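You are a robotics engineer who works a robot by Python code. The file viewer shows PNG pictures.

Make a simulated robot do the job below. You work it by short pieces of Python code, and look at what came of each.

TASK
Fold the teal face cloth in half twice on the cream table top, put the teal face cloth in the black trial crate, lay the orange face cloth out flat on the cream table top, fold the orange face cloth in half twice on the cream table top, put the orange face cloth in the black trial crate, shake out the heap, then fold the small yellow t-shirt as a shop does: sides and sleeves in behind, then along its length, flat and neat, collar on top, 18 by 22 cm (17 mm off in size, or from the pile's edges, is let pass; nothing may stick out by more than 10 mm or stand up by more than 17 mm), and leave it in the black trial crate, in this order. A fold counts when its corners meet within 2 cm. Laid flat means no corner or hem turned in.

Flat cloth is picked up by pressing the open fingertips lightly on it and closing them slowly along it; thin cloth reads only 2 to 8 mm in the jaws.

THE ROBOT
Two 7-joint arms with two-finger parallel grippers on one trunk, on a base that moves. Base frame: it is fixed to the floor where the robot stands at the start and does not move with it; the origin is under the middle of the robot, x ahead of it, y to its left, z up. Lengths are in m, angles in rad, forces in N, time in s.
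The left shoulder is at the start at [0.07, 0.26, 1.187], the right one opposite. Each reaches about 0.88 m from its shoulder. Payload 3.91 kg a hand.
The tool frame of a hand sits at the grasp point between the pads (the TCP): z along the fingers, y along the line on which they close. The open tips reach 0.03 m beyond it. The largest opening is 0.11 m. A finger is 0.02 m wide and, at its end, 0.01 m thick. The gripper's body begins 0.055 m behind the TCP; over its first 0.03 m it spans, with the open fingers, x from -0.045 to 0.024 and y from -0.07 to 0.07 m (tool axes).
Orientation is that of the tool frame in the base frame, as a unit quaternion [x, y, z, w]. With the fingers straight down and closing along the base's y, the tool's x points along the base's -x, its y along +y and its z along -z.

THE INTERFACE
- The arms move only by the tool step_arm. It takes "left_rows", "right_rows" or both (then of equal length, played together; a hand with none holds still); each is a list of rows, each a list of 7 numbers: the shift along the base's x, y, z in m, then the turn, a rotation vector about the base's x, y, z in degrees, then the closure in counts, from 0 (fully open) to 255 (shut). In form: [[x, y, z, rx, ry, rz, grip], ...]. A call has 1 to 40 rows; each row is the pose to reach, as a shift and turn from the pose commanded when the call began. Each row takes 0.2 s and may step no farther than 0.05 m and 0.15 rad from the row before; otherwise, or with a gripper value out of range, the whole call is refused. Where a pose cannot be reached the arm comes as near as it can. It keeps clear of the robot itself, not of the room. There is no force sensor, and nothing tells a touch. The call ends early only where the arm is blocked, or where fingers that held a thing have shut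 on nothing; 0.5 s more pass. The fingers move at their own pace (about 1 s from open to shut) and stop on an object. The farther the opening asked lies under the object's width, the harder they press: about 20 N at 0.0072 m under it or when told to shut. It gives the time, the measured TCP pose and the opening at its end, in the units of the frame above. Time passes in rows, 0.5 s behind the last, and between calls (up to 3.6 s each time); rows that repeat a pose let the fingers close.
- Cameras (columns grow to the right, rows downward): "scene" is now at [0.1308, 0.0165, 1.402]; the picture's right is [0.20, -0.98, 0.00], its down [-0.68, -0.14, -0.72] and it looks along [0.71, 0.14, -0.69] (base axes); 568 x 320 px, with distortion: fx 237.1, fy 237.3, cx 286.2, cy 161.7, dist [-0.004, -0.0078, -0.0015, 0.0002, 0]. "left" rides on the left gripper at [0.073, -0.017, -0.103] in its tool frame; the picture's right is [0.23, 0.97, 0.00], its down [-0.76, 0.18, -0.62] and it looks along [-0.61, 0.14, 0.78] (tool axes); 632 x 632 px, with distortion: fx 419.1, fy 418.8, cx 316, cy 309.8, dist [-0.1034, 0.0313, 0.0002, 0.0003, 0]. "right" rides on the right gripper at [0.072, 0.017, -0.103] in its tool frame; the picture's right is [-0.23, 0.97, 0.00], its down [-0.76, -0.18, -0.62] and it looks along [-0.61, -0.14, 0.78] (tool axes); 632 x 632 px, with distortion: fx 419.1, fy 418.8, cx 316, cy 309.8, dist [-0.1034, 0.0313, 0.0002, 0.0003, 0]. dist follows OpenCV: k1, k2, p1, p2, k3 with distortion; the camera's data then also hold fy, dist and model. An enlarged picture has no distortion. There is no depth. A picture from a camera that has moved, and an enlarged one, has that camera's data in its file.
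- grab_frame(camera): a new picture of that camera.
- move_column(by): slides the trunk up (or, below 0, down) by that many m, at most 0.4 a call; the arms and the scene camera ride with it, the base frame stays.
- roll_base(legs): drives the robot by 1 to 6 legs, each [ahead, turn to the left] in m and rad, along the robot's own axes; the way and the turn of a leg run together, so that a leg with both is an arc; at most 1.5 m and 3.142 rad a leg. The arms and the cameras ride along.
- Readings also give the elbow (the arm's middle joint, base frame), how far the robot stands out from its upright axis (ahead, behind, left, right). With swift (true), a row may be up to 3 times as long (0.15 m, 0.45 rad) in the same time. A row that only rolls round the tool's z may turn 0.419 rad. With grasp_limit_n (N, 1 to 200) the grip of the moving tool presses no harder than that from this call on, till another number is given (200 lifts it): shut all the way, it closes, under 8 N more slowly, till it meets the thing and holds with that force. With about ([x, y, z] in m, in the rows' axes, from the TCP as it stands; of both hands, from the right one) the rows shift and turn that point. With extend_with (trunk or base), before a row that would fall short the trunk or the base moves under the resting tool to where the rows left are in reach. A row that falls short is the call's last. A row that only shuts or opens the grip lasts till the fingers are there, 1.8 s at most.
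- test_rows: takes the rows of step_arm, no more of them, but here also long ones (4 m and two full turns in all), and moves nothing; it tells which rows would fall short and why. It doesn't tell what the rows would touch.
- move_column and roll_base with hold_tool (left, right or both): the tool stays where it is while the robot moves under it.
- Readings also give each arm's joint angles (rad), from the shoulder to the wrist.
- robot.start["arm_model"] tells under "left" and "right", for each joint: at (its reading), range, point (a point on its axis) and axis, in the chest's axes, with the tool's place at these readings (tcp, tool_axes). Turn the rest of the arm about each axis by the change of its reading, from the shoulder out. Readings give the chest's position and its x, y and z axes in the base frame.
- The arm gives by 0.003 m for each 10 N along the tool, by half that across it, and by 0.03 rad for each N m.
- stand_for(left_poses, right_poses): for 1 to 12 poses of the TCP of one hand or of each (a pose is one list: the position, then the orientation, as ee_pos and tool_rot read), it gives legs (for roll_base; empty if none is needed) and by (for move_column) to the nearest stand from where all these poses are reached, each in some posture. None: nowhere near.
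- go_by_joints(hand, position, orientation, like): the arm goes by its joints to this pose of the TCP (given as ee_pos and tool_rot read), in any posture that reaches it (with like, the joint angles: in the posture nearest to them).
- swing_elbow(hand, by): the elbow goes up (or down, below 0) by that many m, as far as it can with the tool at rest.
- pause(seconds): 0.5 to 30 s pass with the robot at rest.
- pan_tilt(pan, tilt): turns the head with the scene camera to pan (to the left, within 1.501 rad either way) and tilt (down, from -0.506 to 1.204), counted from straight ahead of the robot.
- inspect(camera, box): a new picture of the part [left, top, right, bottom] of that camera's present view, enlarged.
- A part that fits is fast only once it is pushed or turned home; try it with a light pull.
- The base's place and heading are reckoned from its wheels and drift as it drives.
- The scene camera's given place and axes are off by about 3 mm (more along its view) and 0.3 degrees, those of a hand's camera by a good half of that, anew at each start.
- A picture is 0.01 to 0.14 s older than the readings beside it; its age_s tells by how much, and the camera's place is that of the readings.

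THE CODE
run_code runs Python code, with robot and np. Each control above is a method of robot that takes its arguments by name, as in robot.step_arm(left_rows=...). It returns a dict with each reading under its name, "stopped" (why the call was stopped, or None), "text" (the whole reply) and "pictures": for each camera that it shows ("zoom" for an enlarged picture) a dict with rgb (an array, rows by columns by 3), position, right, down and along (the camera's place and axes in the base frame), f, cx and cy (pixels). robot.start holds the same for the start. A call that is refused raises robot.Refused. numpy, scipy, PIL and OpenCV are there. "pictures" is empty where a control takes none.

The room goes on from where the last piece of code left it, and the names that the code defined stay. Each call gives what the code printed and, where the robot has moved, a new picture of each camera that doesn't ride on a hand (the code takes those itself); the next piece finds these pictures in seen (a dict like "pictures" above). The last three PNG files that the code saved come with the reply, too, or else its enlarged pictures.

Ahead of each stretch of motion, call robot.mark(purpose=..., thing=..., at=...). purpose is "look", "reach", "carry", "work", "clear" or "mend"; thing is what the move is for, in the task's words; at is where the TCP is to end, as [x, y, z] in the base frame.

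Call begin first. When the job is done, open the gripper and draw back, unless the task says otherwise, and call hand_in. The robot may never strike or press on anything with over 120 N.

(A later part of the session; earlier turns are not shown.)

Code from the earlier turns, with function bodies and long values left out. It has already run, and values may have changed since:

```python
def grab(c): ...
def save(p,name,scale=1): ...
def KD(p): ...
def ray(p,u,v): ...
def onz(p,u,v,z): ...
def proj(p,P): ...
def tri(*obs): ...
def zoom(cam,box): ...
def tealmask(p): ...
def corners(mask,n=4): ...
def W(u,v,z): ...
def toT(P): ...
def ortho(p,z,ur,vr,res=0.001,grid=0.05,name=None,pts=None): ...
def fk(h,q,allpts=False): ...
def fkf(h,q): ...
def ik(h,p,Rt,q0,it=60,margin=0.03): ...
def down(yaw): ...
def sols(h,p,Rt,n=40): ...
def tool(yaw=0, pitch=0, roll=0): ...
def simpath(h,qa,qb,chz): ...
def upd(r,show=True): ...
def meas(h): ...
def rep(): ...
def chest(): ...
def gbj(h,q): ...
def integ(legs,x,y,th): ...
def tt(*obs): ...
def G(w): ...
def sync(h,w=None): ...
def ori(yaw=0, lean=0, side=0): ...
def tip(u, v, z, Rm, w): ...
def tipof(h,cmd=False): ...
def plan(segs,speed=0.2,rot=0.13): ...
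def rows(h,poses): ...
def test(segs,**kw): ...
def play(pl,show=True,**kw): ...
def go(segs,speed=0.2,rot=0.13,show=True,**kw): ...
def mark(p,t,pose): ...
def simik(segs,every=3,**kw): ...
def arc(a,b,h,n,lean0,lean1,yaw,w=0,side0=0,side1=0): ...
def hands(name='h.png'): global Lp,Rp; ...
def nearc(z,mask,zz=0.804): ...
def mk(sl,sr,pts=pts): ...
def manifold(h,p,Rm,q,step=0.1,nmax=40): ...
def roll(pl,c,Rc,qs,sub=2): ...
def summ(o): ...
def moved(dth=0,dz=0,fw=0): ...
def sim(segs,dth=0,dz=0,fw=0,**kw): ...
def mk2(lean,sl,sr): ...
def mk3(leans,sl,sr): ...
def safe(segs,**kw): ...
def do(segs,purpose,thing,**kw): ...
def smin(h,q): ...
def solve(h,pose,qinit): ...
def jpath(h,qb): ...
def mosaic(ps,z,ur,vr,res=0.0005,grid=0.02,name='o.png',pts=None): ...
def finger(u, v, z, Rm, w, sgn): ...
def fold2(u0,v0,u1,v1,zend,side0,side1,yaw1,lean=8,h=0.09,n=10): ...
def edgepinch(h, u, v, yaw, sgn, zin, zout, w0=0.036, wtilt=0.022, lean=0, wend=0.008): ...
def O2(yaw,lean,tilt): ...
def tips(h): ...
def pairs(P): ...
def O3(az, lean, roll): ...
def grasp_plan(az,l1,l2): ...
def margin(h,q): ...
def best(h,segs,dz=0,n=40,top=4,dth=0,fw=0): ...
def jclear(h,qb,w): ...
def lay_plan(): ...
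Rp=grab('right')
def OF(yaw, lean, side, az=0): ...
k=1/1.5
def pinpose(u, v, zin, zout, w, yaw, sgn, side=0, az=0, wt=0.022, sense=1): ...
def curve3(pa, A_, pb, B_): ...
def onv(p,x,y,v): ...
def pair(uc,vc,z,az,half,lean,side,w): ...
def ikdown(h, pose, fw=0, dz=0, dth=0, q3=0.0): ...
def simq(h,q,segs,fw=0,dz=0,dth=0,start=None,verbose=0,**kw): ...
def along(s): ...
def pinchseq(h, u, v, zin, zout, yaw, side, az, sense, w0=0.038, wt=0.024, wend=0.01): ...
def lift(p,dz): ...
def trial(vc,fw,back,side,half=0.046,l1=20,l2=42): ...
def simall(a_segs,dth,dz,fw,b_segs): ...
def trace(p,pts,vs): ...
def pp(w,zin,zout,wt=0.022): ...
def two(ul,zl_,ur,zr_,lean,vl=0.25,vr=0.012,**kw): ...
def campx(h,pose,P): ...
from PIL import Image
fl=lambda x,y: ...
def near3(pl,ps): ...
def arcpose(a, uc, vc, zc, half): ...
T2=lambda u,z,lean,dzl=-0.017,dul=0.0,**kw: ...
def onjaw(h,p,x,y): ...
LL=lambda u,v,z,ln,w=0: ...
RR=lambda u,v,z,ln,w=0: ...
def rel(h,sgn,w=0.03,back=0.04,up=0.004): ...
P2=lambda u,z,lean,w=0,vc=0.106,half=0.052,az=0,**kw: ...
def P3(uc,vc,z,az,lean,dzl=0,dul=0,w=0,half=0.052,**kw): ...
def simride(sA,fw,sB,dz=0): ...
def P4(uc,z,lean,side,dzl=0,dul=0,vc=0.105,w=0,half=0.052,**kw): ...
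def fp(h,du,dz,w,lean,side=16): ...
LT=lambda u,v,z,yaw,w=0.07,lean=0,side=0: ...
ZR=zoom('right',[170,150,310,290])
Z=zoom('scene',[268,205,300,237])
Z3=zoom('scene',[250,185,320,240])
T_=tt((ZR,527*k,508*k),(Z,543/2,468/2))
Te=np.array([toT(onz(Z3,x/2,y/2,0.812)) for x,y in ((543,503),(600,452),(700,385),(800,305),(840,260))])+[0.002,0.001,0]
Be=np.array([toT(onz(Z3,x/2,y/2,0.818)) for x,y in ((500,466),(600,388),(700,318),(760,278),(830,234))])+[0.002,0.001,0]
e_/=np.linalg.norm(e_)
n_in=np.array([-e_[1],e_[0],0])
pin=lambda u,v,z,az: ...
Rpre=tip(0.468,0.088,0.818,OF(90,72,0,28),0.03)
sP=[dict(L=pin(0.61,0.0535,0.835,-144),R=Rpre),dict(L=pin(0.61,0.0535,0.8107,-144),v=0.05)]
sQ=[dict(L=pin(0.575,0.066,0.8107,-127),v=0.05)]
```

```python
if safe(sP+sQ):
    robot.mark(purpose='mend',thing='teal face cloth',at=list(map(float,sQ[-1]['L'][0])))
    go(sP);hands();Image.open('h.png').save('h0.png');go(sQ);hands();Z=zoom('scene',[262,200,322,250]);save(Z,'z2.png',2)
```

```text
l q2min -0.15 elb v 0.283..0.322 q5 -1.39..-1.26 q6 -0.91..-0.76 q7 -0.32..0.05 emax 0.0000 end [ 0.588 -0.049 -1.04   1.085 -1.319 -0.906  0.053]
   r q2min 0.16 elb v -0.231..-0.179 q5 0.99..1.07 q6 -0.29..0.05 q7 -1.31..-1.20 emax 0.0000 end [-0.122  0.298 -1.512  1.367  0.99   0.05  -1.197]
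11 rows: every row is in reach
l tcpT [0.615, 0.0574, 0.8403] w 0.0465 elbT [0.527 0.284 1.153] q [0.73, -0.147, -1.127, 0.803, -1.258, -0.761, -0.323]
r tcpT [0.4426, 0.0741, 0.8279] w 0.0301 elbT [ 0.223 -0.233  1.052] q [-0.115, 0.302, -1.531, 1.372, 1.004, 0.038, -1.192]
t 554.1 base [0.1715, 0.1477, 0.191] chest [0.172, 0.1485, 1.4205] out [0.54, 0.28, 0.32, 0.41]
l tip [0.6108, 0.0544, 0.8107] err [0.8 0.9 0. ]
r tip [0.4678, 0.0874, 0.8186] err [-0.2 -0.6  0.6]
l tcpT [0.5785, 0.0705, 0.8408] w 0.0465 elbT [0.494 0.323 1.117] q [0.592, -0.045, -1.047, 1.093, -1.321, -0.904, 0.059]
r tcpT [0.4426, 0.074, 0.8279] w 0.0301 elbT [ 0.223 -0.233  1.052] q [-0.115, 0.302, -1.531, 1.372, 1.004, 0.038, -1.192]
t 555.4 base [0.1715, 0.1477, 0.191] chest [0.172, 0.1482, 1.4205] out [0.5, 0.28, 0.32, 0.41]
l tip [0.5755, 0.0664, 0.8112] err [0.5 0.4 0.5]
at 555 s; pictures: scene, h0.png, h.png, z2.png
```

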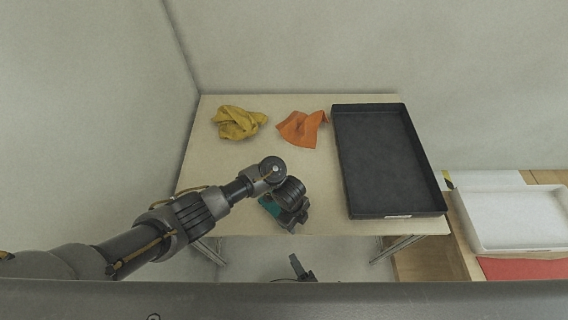

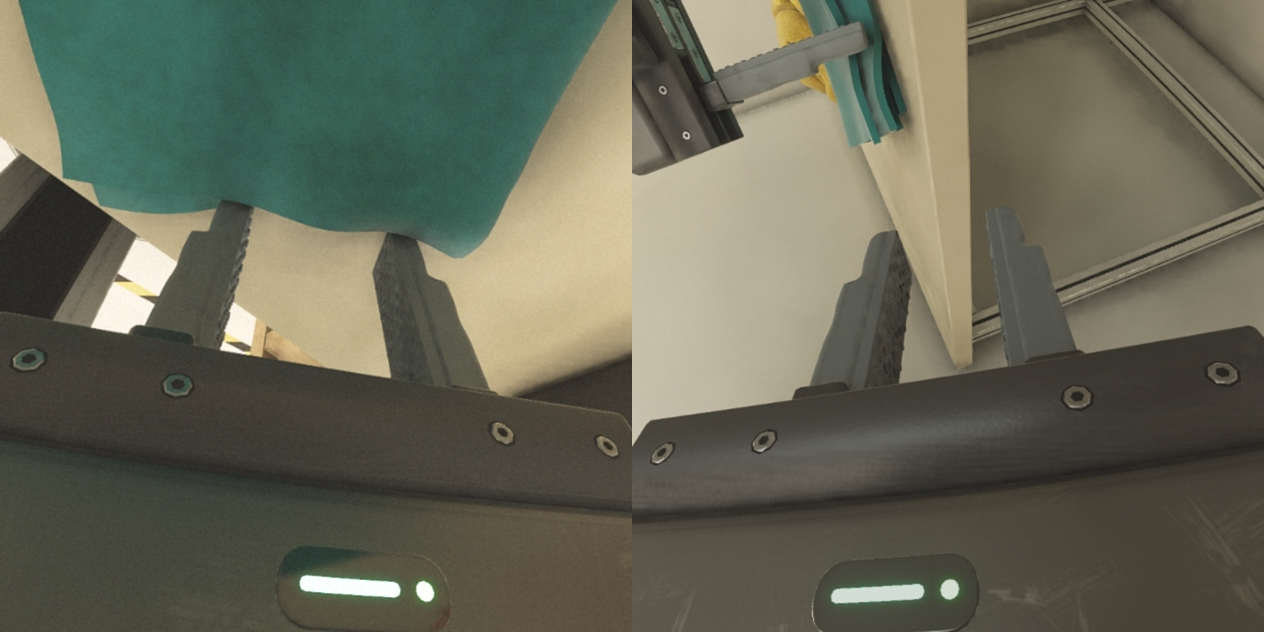

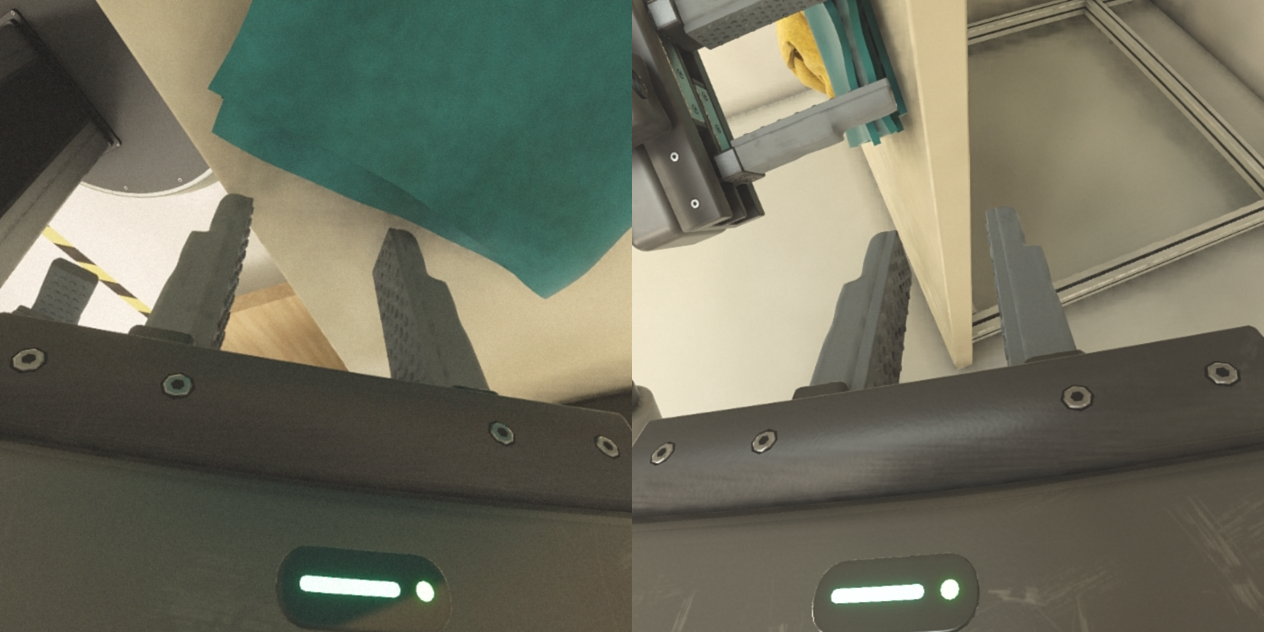

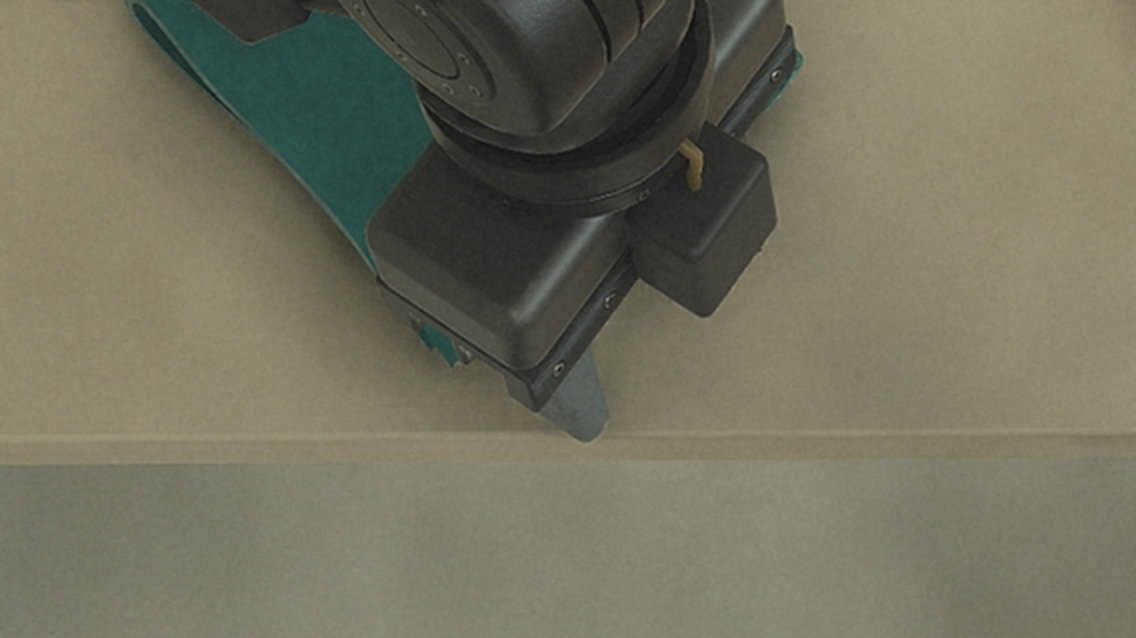

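```python
s=[dict(L=pin(0.58,0.064,0.828,-130),v=0.1),dict(L=pin(0.6113,0.0547,0.828,-144),v=0.1),dict(L=pin(0.6113,0.0547,0.8075,-144),v=0.05)]
if safe(s):
    go(s);hands();ZR=zoom('right',[170,0,330,160]);save(ZR,'z.png',1.5)
```

```text
l q2min -0.15 elb v 0.283..0.317 q5 -1.40..-1.25 q6 -0.90..-0.76 q7 -0.34..0.08 emax 0.0003 end [ 0.727 -0.148 -1.125  0.789 -1.245 -0.758 -0.338]
6 rows: every row is in reach
l tcpT [0.6162, 0.0583, 0.8383] w 0.0462 elbT [0.531 0.283 1.158] q [0.749, -0.147, -1.176, 0.789, -1.244, -0.714, -0.304]
r tcpT [0.4425, 0.0738, 0.8279] w 0.0301 elbT [ 0.223 -0.233  1.053] q [-0.115, 0.3, -1.531, 1.368, 1.004, 0.04, -1.19]
t 556.9 base [0.1715, 0.1477, 0.191] chest [0.1717, 0.1481, 1.421] out [0.54, 0.28, 0.32, 0.41]
l tip [0.612, 0.0553, 0.8087] err [0.7 0.6 1.2]
at 557 s; pictures: scene, h.png, z.png
```

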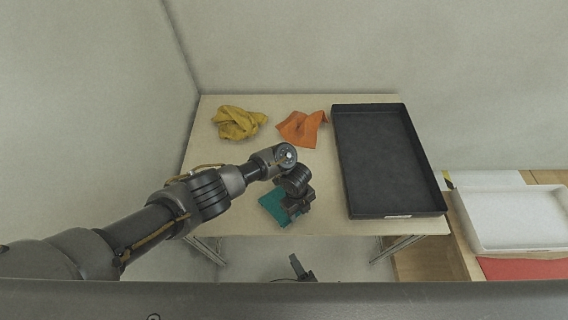

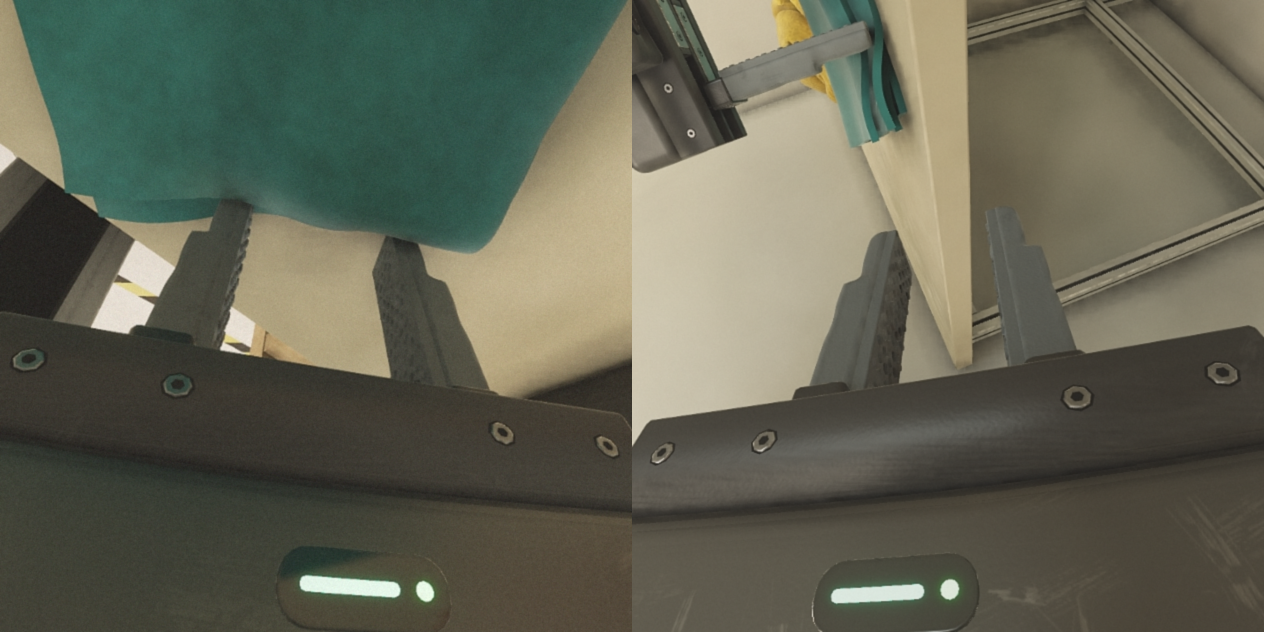

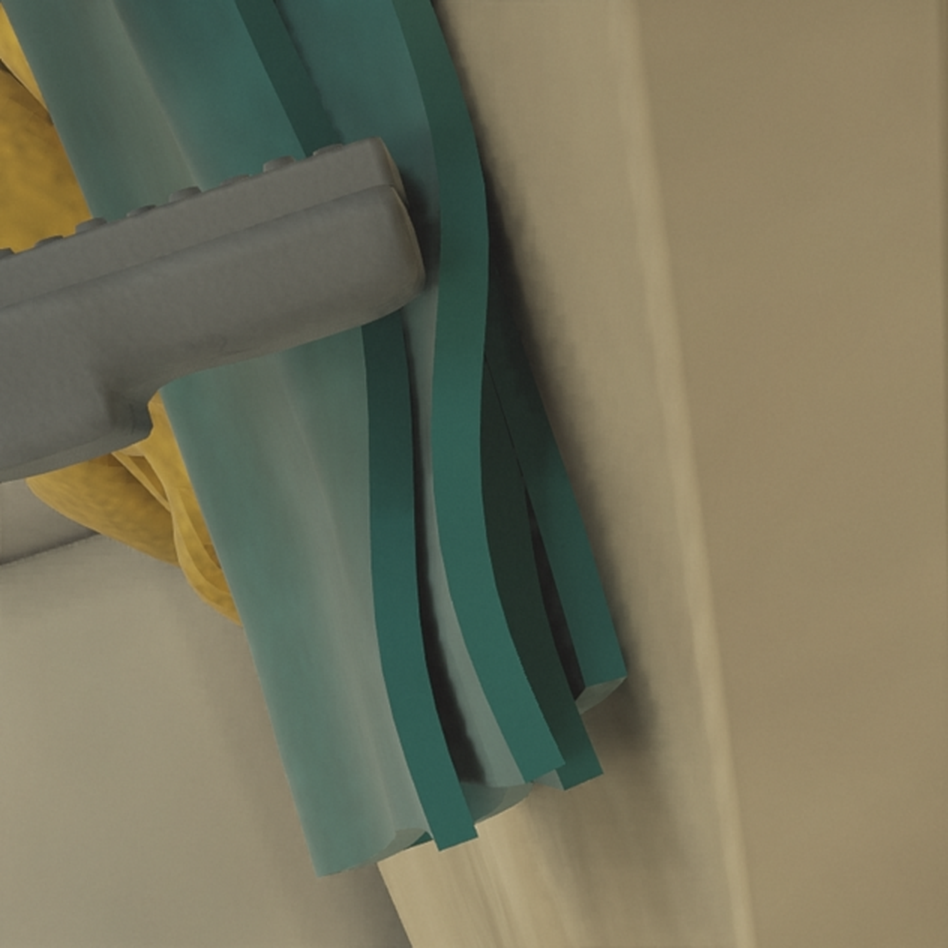

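```python
go([dict(L=pin(0.5762,0.0672,0.8073,-127),v=0.04)]);hands();ZR=zoom('right',[190,40,390,240]);save(ZR,'z.png',1.5);Z=zoom('scene',[258,200,318,250]);save(Z,'z2.png',2)
```

```text
l tcpT [0.5805, 0.0718, 0.8381] w 0.0462 elbT [0.5   0.325 1.121] q [0.614, -0.038, -1.098, 1.084, -1.293, -0.859, 0.066]
r tcpT [0.4424, 0.0741, 0.8279] w 0.0301 elbT [ 0.223 -0.233  1.053] q [-0.115, 0.3, -1.531, 1.37, 1.004, 0.04, -1.19]
t 558.5 base [0.1715, 0.1477, 0.191] chest [0.1717, 0.1484, 1.4209] out [0.51, 0.28, 0.32, 0.41]
l tip [0.5775, 0.0676, 0.8085] err [1.3 0.4 1.2]
at 558 s; pictures: scene, h.png, z.png, z2.png
```

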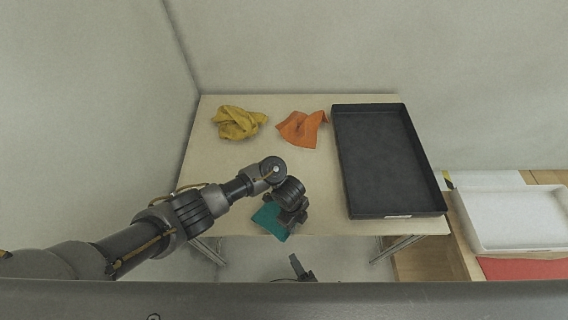

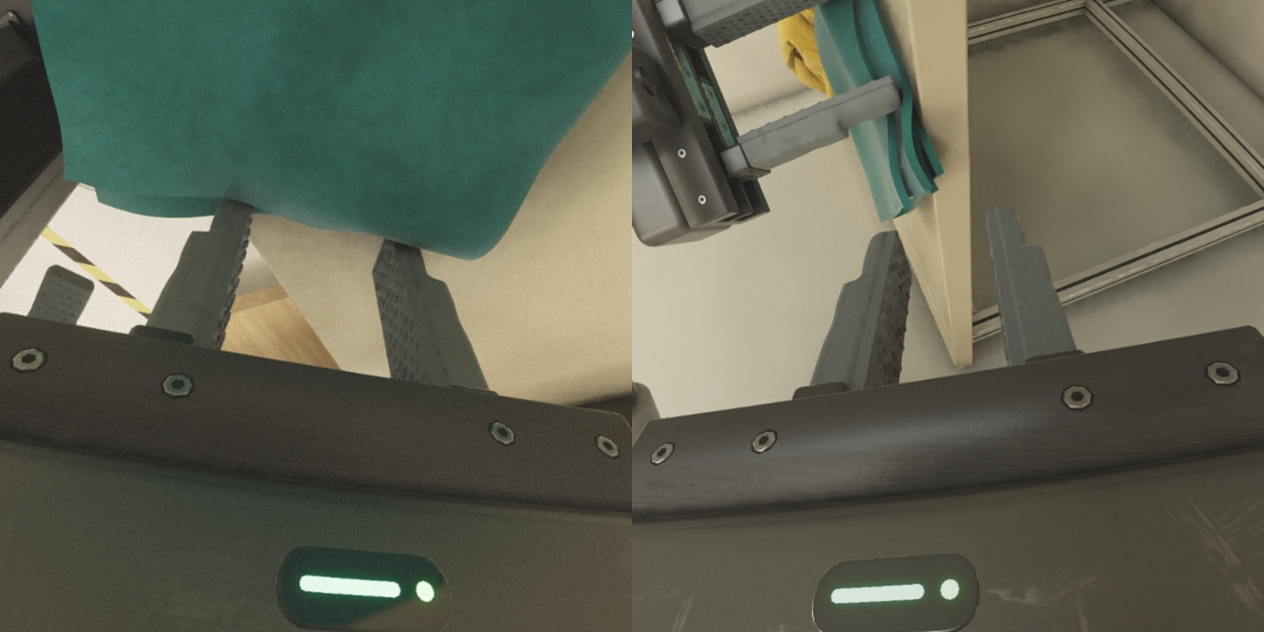

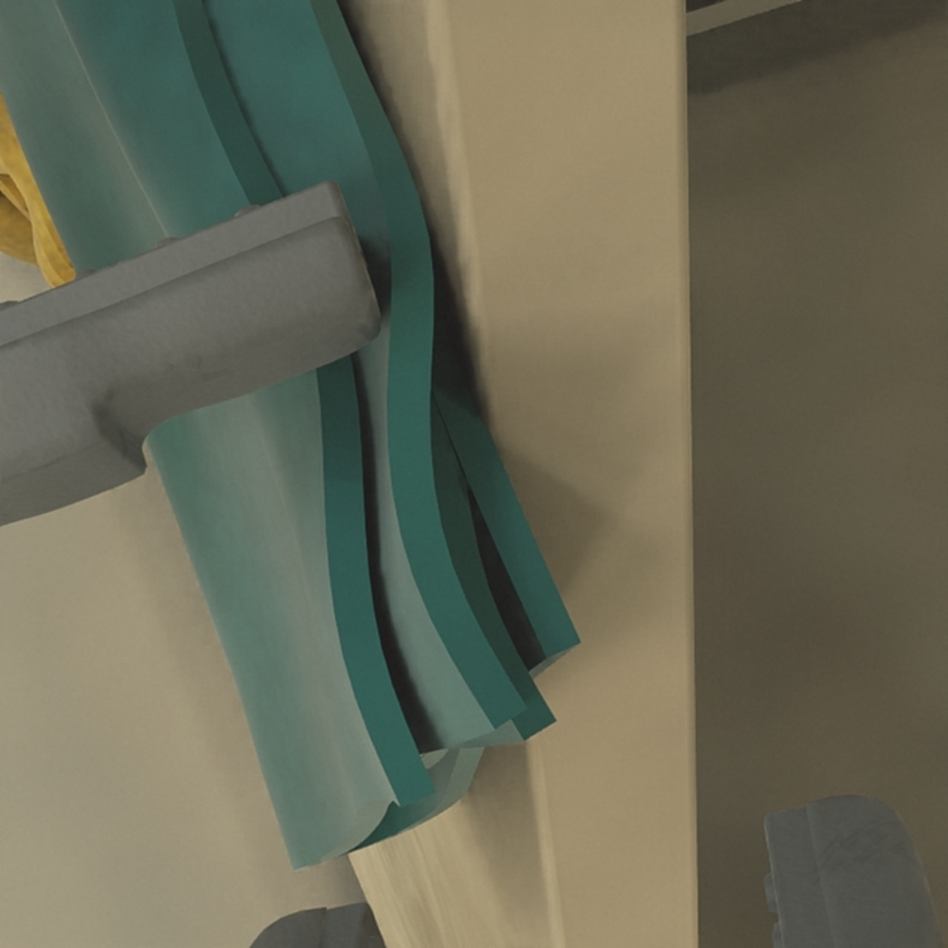

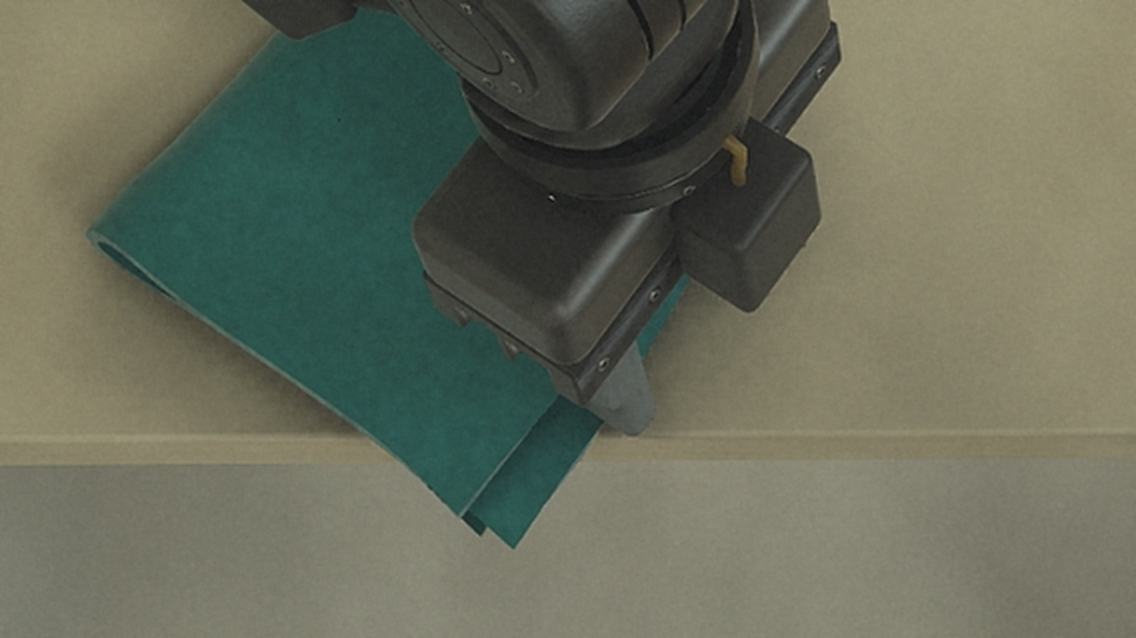

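```python
Bc=tt((ZR,399*k,804*k),(Z,459/2,515/2));Tc=tt((ZR,493*k,728*k),(Z,513/2,548/2));print('B',Bc,'T',Tc,"T'",tt((ZR,525*k,740*k),(Z,481/2,536/2)))
print('Bedge',[toT(onz(Z,x/2,y/2,Bc[0][2])) for x,y in ((500,465),(555,400),(400,462))],'Tedge',[toT(onz(Z,x/2,y/2,Tc[0][2])) for x,y in ((555,490),(595,432))])
print(tips('left'))
```

```text
B (array([0.521, 0.128, 0.823]), array([0.001, 0.001])) T (array([0.516, 0.114, 0.813]), array([0.001, 0.001])) T' (array([0.52 , 0.122, 0.808]), array([0.001, 0.001]))
Bedge [array([0.533, 0.118, 0.823]), array([0.55 , 0.103, 0.823]), array([0.534, 0.144, 0.823])] Tedge [array([0.53 , 0.103, 0.813]), array([0.545, 0.093, 0.813])]
+y finger [0.5958, 0.0536, 0.8087] -y finger [0.5591, 0.0817, 0.8084]
None
at 558 s; pictures: none, as the robot has not moved
```

```python
Rr=OF(90,80,0,40);d2=np.array([np.cos(np.radians(40)),np.sin(np.radians(40)),0]);E0=np.array([0.528,0.122,0])
FF=lambda s_,z,w=0.022: finger(*(E0+s_*d2+[0,0,z]),Rr,w,1)
s=[dict(R=FF(-0.035,0.828),v=0.1),dict(R=FF(-0.006,0.828),v=0.06),dict(R=FF(-0.005,0.8145),v=0.03)]
s2=[dict(R=FF(0.004,0.815),v=0.025),dict(R=FF(0.012,0.818),v=0.025)]
if safe(s+s2):
    go(s);hands();ZR=zoom('right',[230,130,400,300]);save(ZR,'z.png',1.5)
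```

```text
r q2min 0.27 elb v -0.257..-0.223 q5 0.82..0.96 q6 0.09..0.20 q7 -1.16..-1.07 emax 0.0002 end [ 0.08   0.273 -1.555  1.236  0.82   0.18  -1.07 ]
13 rows: every row is in reach
l tcpT [0.5803, 0.0719, 0.838] w 0.0462 elbT [0.5   0.325 1.121] q [0.614, -0.038, -1.098, 1.084, -1.295, -0.857, 0.068]
r tcpT [0.5031, 0.1007, 0.8317] w 0.0217 elbT [ 0.284 -0.231  1.051] q [0.052, 0.297, -1.546, 1.251, 0.827, 0.204, -1.079]
t 560.5 base [0.1716, 0.1477, 0.191] chest [0.1718, 0.1484, 1.4209] out [0.51, 0.28, 0.32, 0.41]
r tip [0.5258, 0.1197, 0.8265] err [ 0.2 -0.3  1.2]
at 561 s; pictures: scene, h.png, z.png
```

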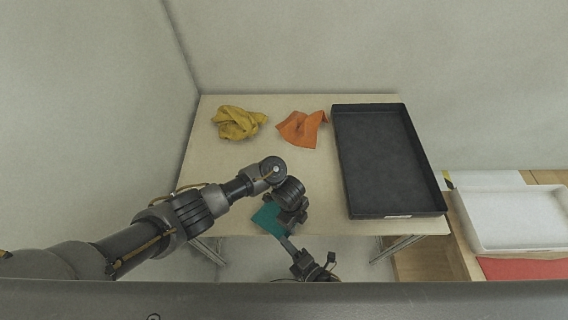

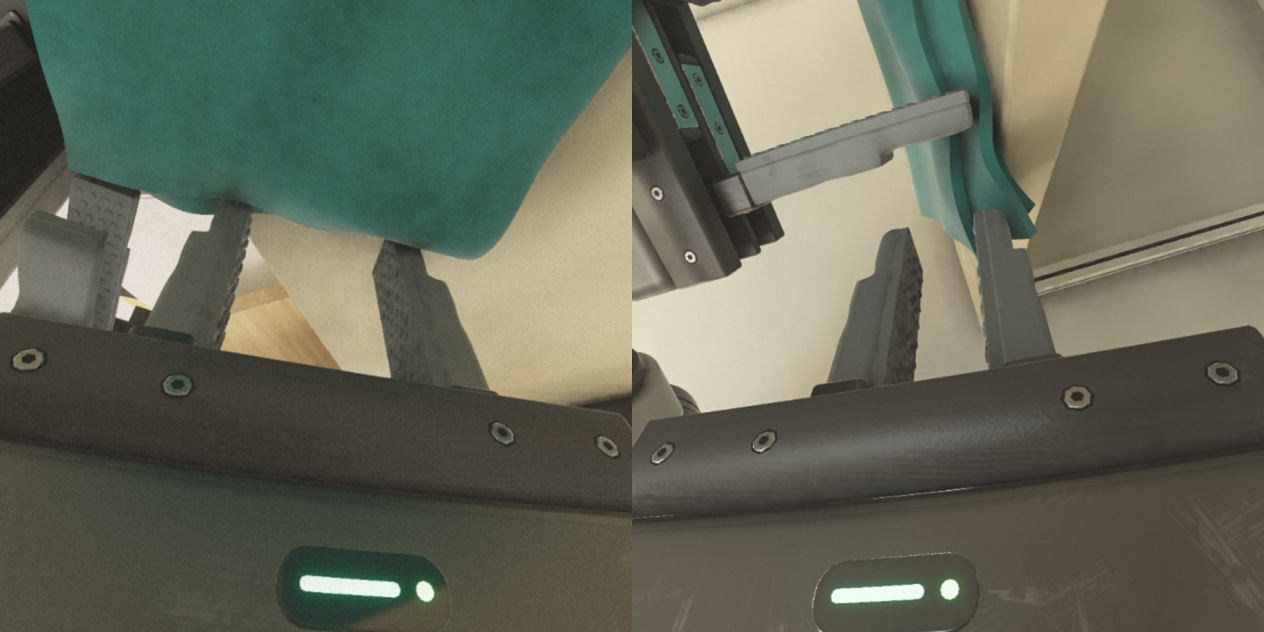

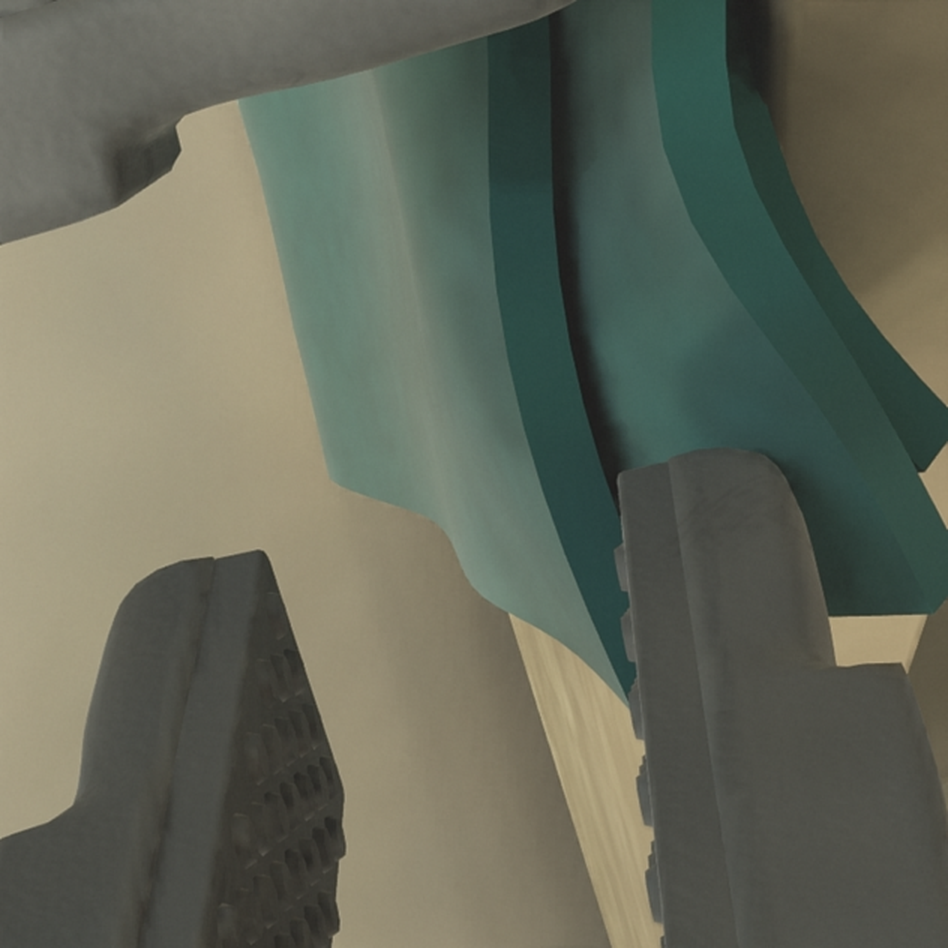

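```python
go([dict(R=FF(-0.003,0.8095),v=0.025)]);hands();ZR=zoom('right',[260,130,430,300]);save(ZR,'z.png',1.5);ZL=zoom('left',[20,120,200,300]);save(ZL,'z2.png',1.2)
```

```text
l tcpT [0.5801, 0.0717, 0.8381] w 0.0465 elbT [0.5   0.325 1.121] q [0.614, -0.038, -1.098, 1.082, -1.297, -0.857, 0.068]
r tcpT [0.5042, 0.1023, 0.8262] w 0.0214 elbT [ 0.283 -0.226  1.049] q [0.051, 0.281, -1.539, 1.216, 0.824, 0.22, -1.066]
t 561.4 base [0.1715, 0.1477, 0.191] chest [0.1717, 0.1481, 1.4209] out [0.51, 0.28, 0.32, 0.41]
r tip [0.5268, 0.1212, 0.821] err [-0.3 -0.1  0.7]
at 561 s; pictures: scene, h.png, z.png, z2.png
```

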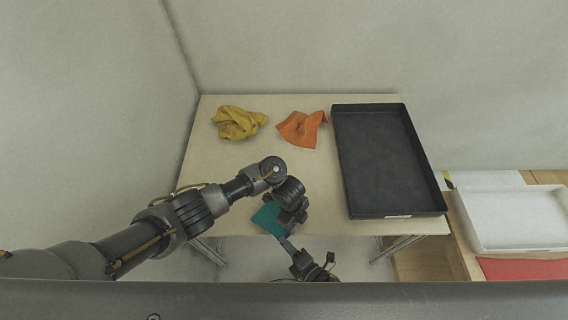

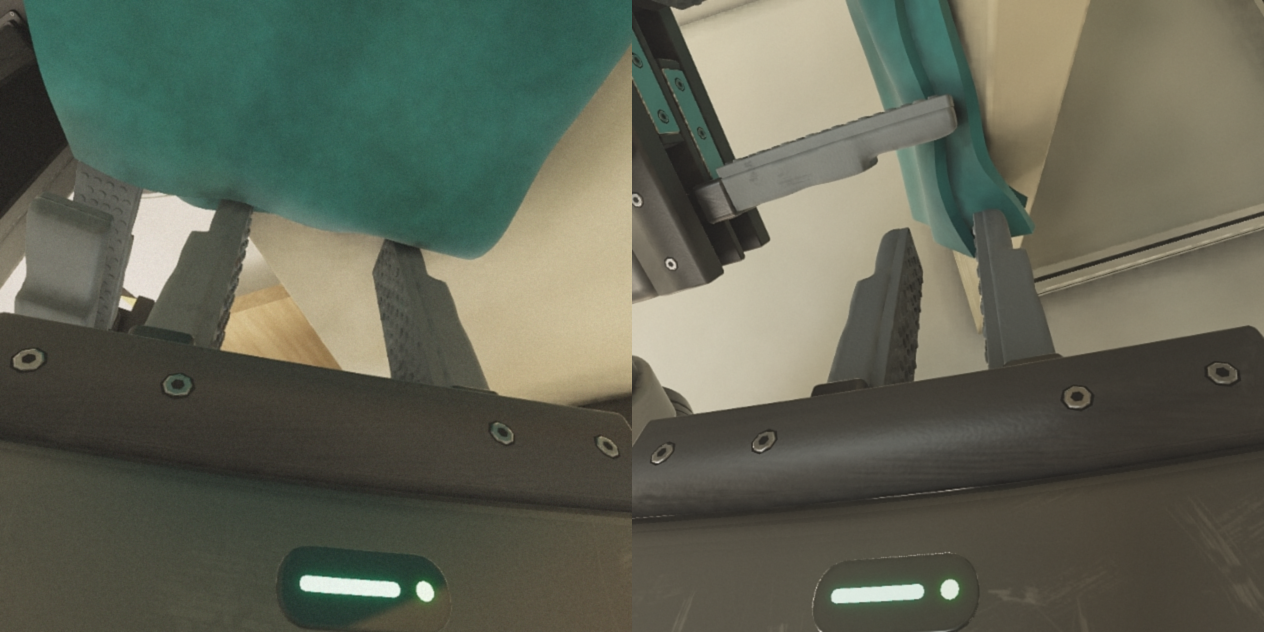

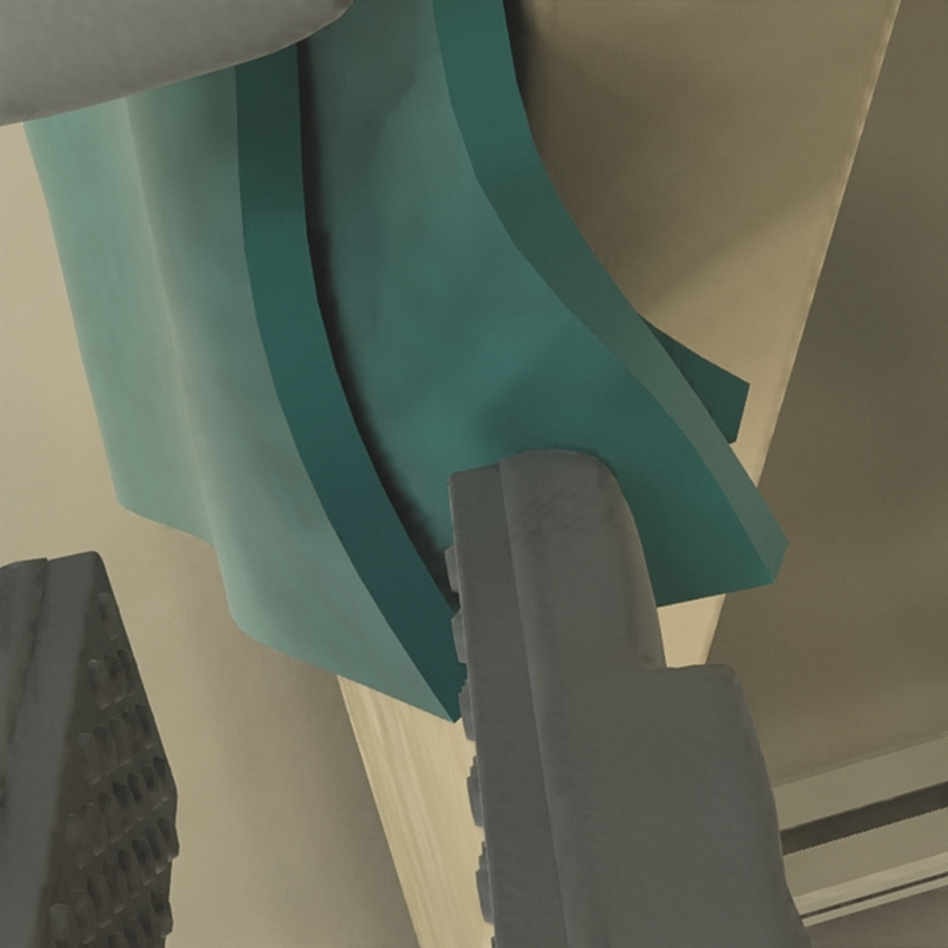

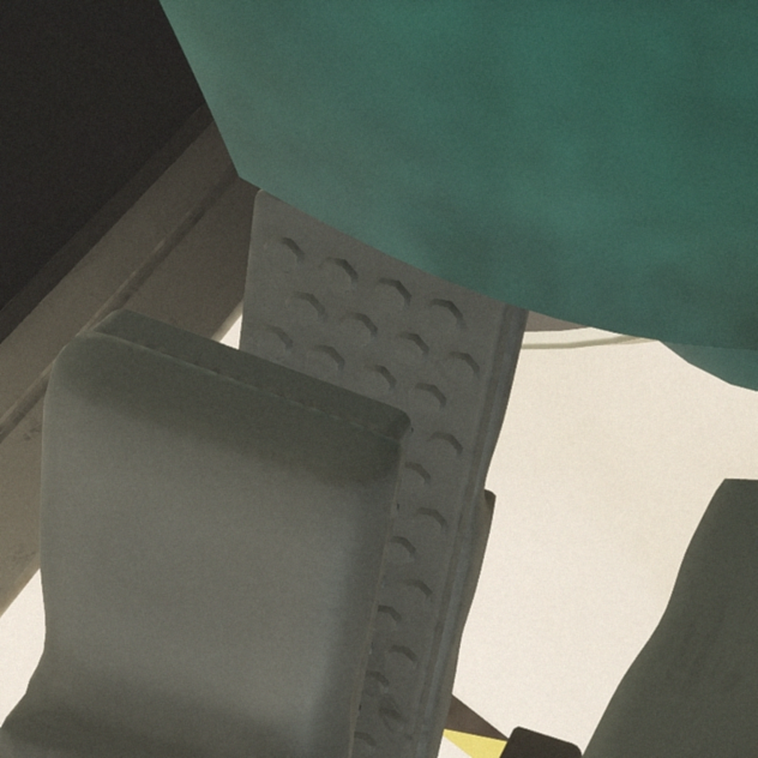

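```python
FR=lambda s_,z,yaw,ln=84,w=0.022,t=0.0: finger(*(E0+s_*d2+t*np.array([d2[1],-d2[0],0])+[0,0,z]),OF(yaw,ln,0,40),w,1)
s=[dict(R=FR(-0.003,0.8085,112,t=0.002),rot=0.1),dict(R=FR(0.002,0.8095,112,t=0.002),v=0.025)]
if safe(s):
    go(s);hands();ZR=zoom('right',[260,130,430,300]);save(ZR,'z.png',1.5);ZL=zoom('left',[20,120,200,300]);save(ZL,'z2.png',1.2)
```

```text
r q2min 0.22 elb v -0.221..-0.204 q5 0.85..0.94 q6 0.24..0.31 q7 -1.34..-1.14 emax 0.0003 end [ 0.073  0.223 -1.609  1.07   0.936  0.3   -1.342]
6 rows: every row is in reach
l tcpT [0.5802, 0.0718, 0.838] w 0.0462 elbT [0.5   0.325 1.121] q [0.614, -0.038, -1.098, 1.084, -1.295, -0.857, 0.068]
r tcpT [0.506, 0.1062, 0.8227] w 0.0217 elbT [ 0.289 -0.203  1.046] q [0.068, 0.222, -1.599, 1.068, 0.932, 0.311, -1.342]
t 562.9 base [0.1715, 0.1477, 0.191] chest [0.1718, 0.1483, 1.4209] out [0.51, 0.28, 0.32, 0.38]
r tip [0.5289, 0.1253, 0.8197] err [-0.1 -0.2  0. ]
at 563 s; pictures: scene, h.png, z.png, z2.png
```

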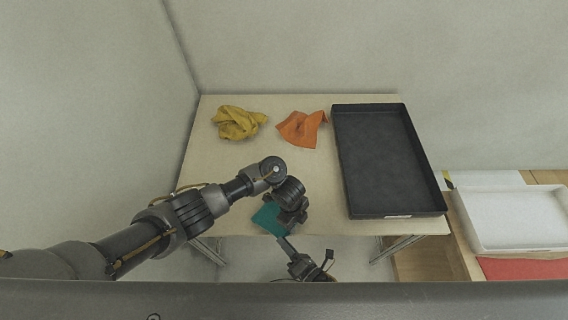

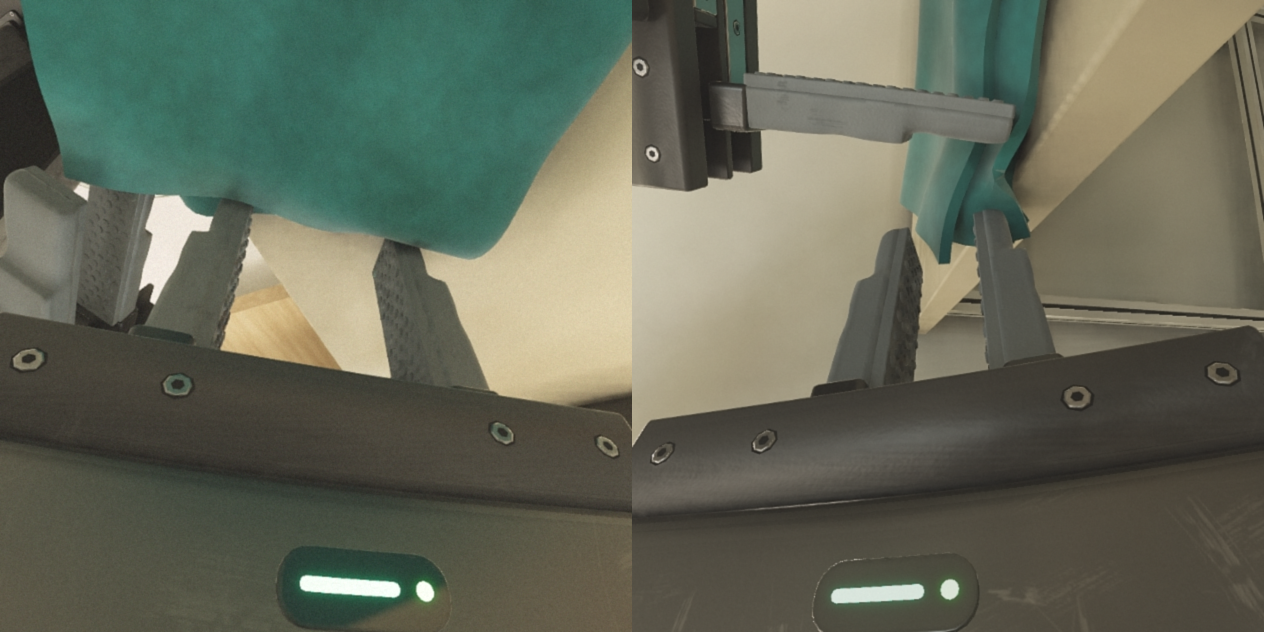

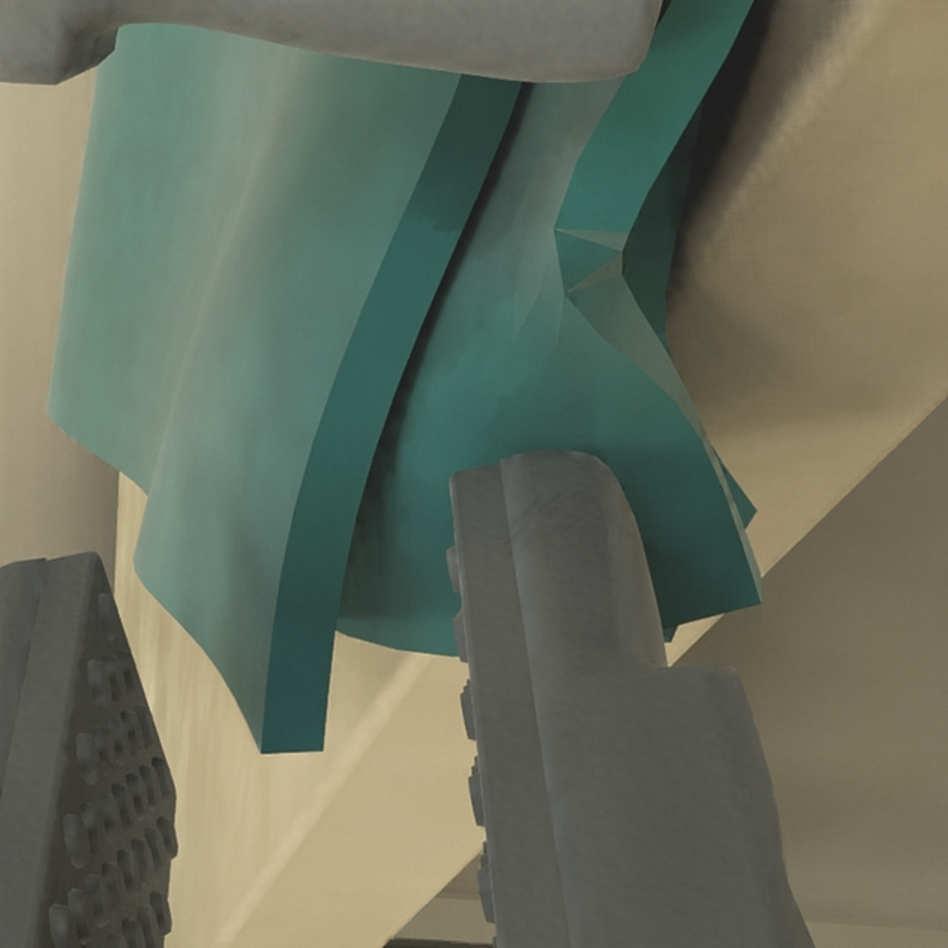

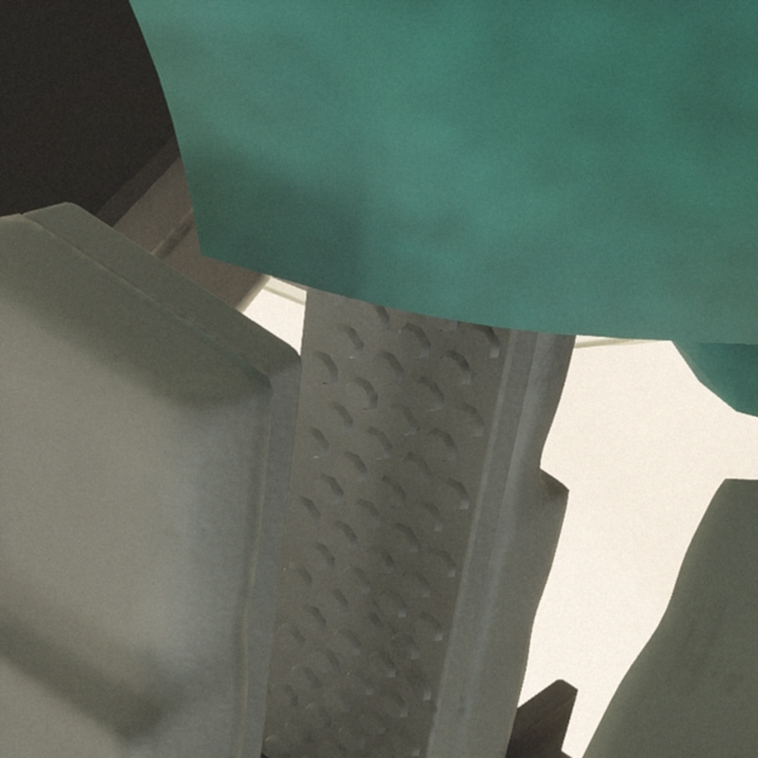

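```python
s=[dict(R=FR(0.003,0.8155,106,t=0.001),v=0.025),dict(R=FR(0.012,0.8195,98,t=0.0),v=0.025),dict(R=FR(0.012,0.8195,98,w=0.011),n=2)]
last=FR(0.012,0.8195,98,w=0.003);last[2]=0
s+=[dict(R=last),dict(R=last)]
if safe(s):
    go(s);hands();ZR=zoom('right',[260,130,430,300]);save(ZR,'z.png',1.5);Z=zoom('scene',[258,200,318,250]);save(Z,'z2.png',2)
```

```text
r q2min 0.22 elb v -0.211..-0.203 q5 0.87..0.92 q6 0.29..0.32 q7 -1.31..-1.14 emax 0.0002 end [ 0.06   0.219 -1.537  1.086  0.867  0.322 -1.142]
9 rows: every row is in reach
l tcpT [0.5802, 0.0718, 0.838] w 0.0462 elbT [0.5   0.325 1.121] q [0.614, -0.038, -1.098, 1.084, -1.295, -0.857, 0.068]
r tcpT [0.5139, 0.1104, 0.8251] w 0.0031 elbT [ 0.29  -0.203  1.046] q [0.068, 0.22, -1.564, 1.086, 0.892, 0.307, -1.129]
t 564.9 base [0.1715, 0.1477, 0.191] chest [0.1718, 0.1483, 1.4208] out [0.51, 0.28, 0.32, 0.38]
r tip [0.5368, 0.1294, 0.8219] err [-0.3 -0.5  1. ]
at 565 s; pictures: scene, h.png, z.png, z2.png
```

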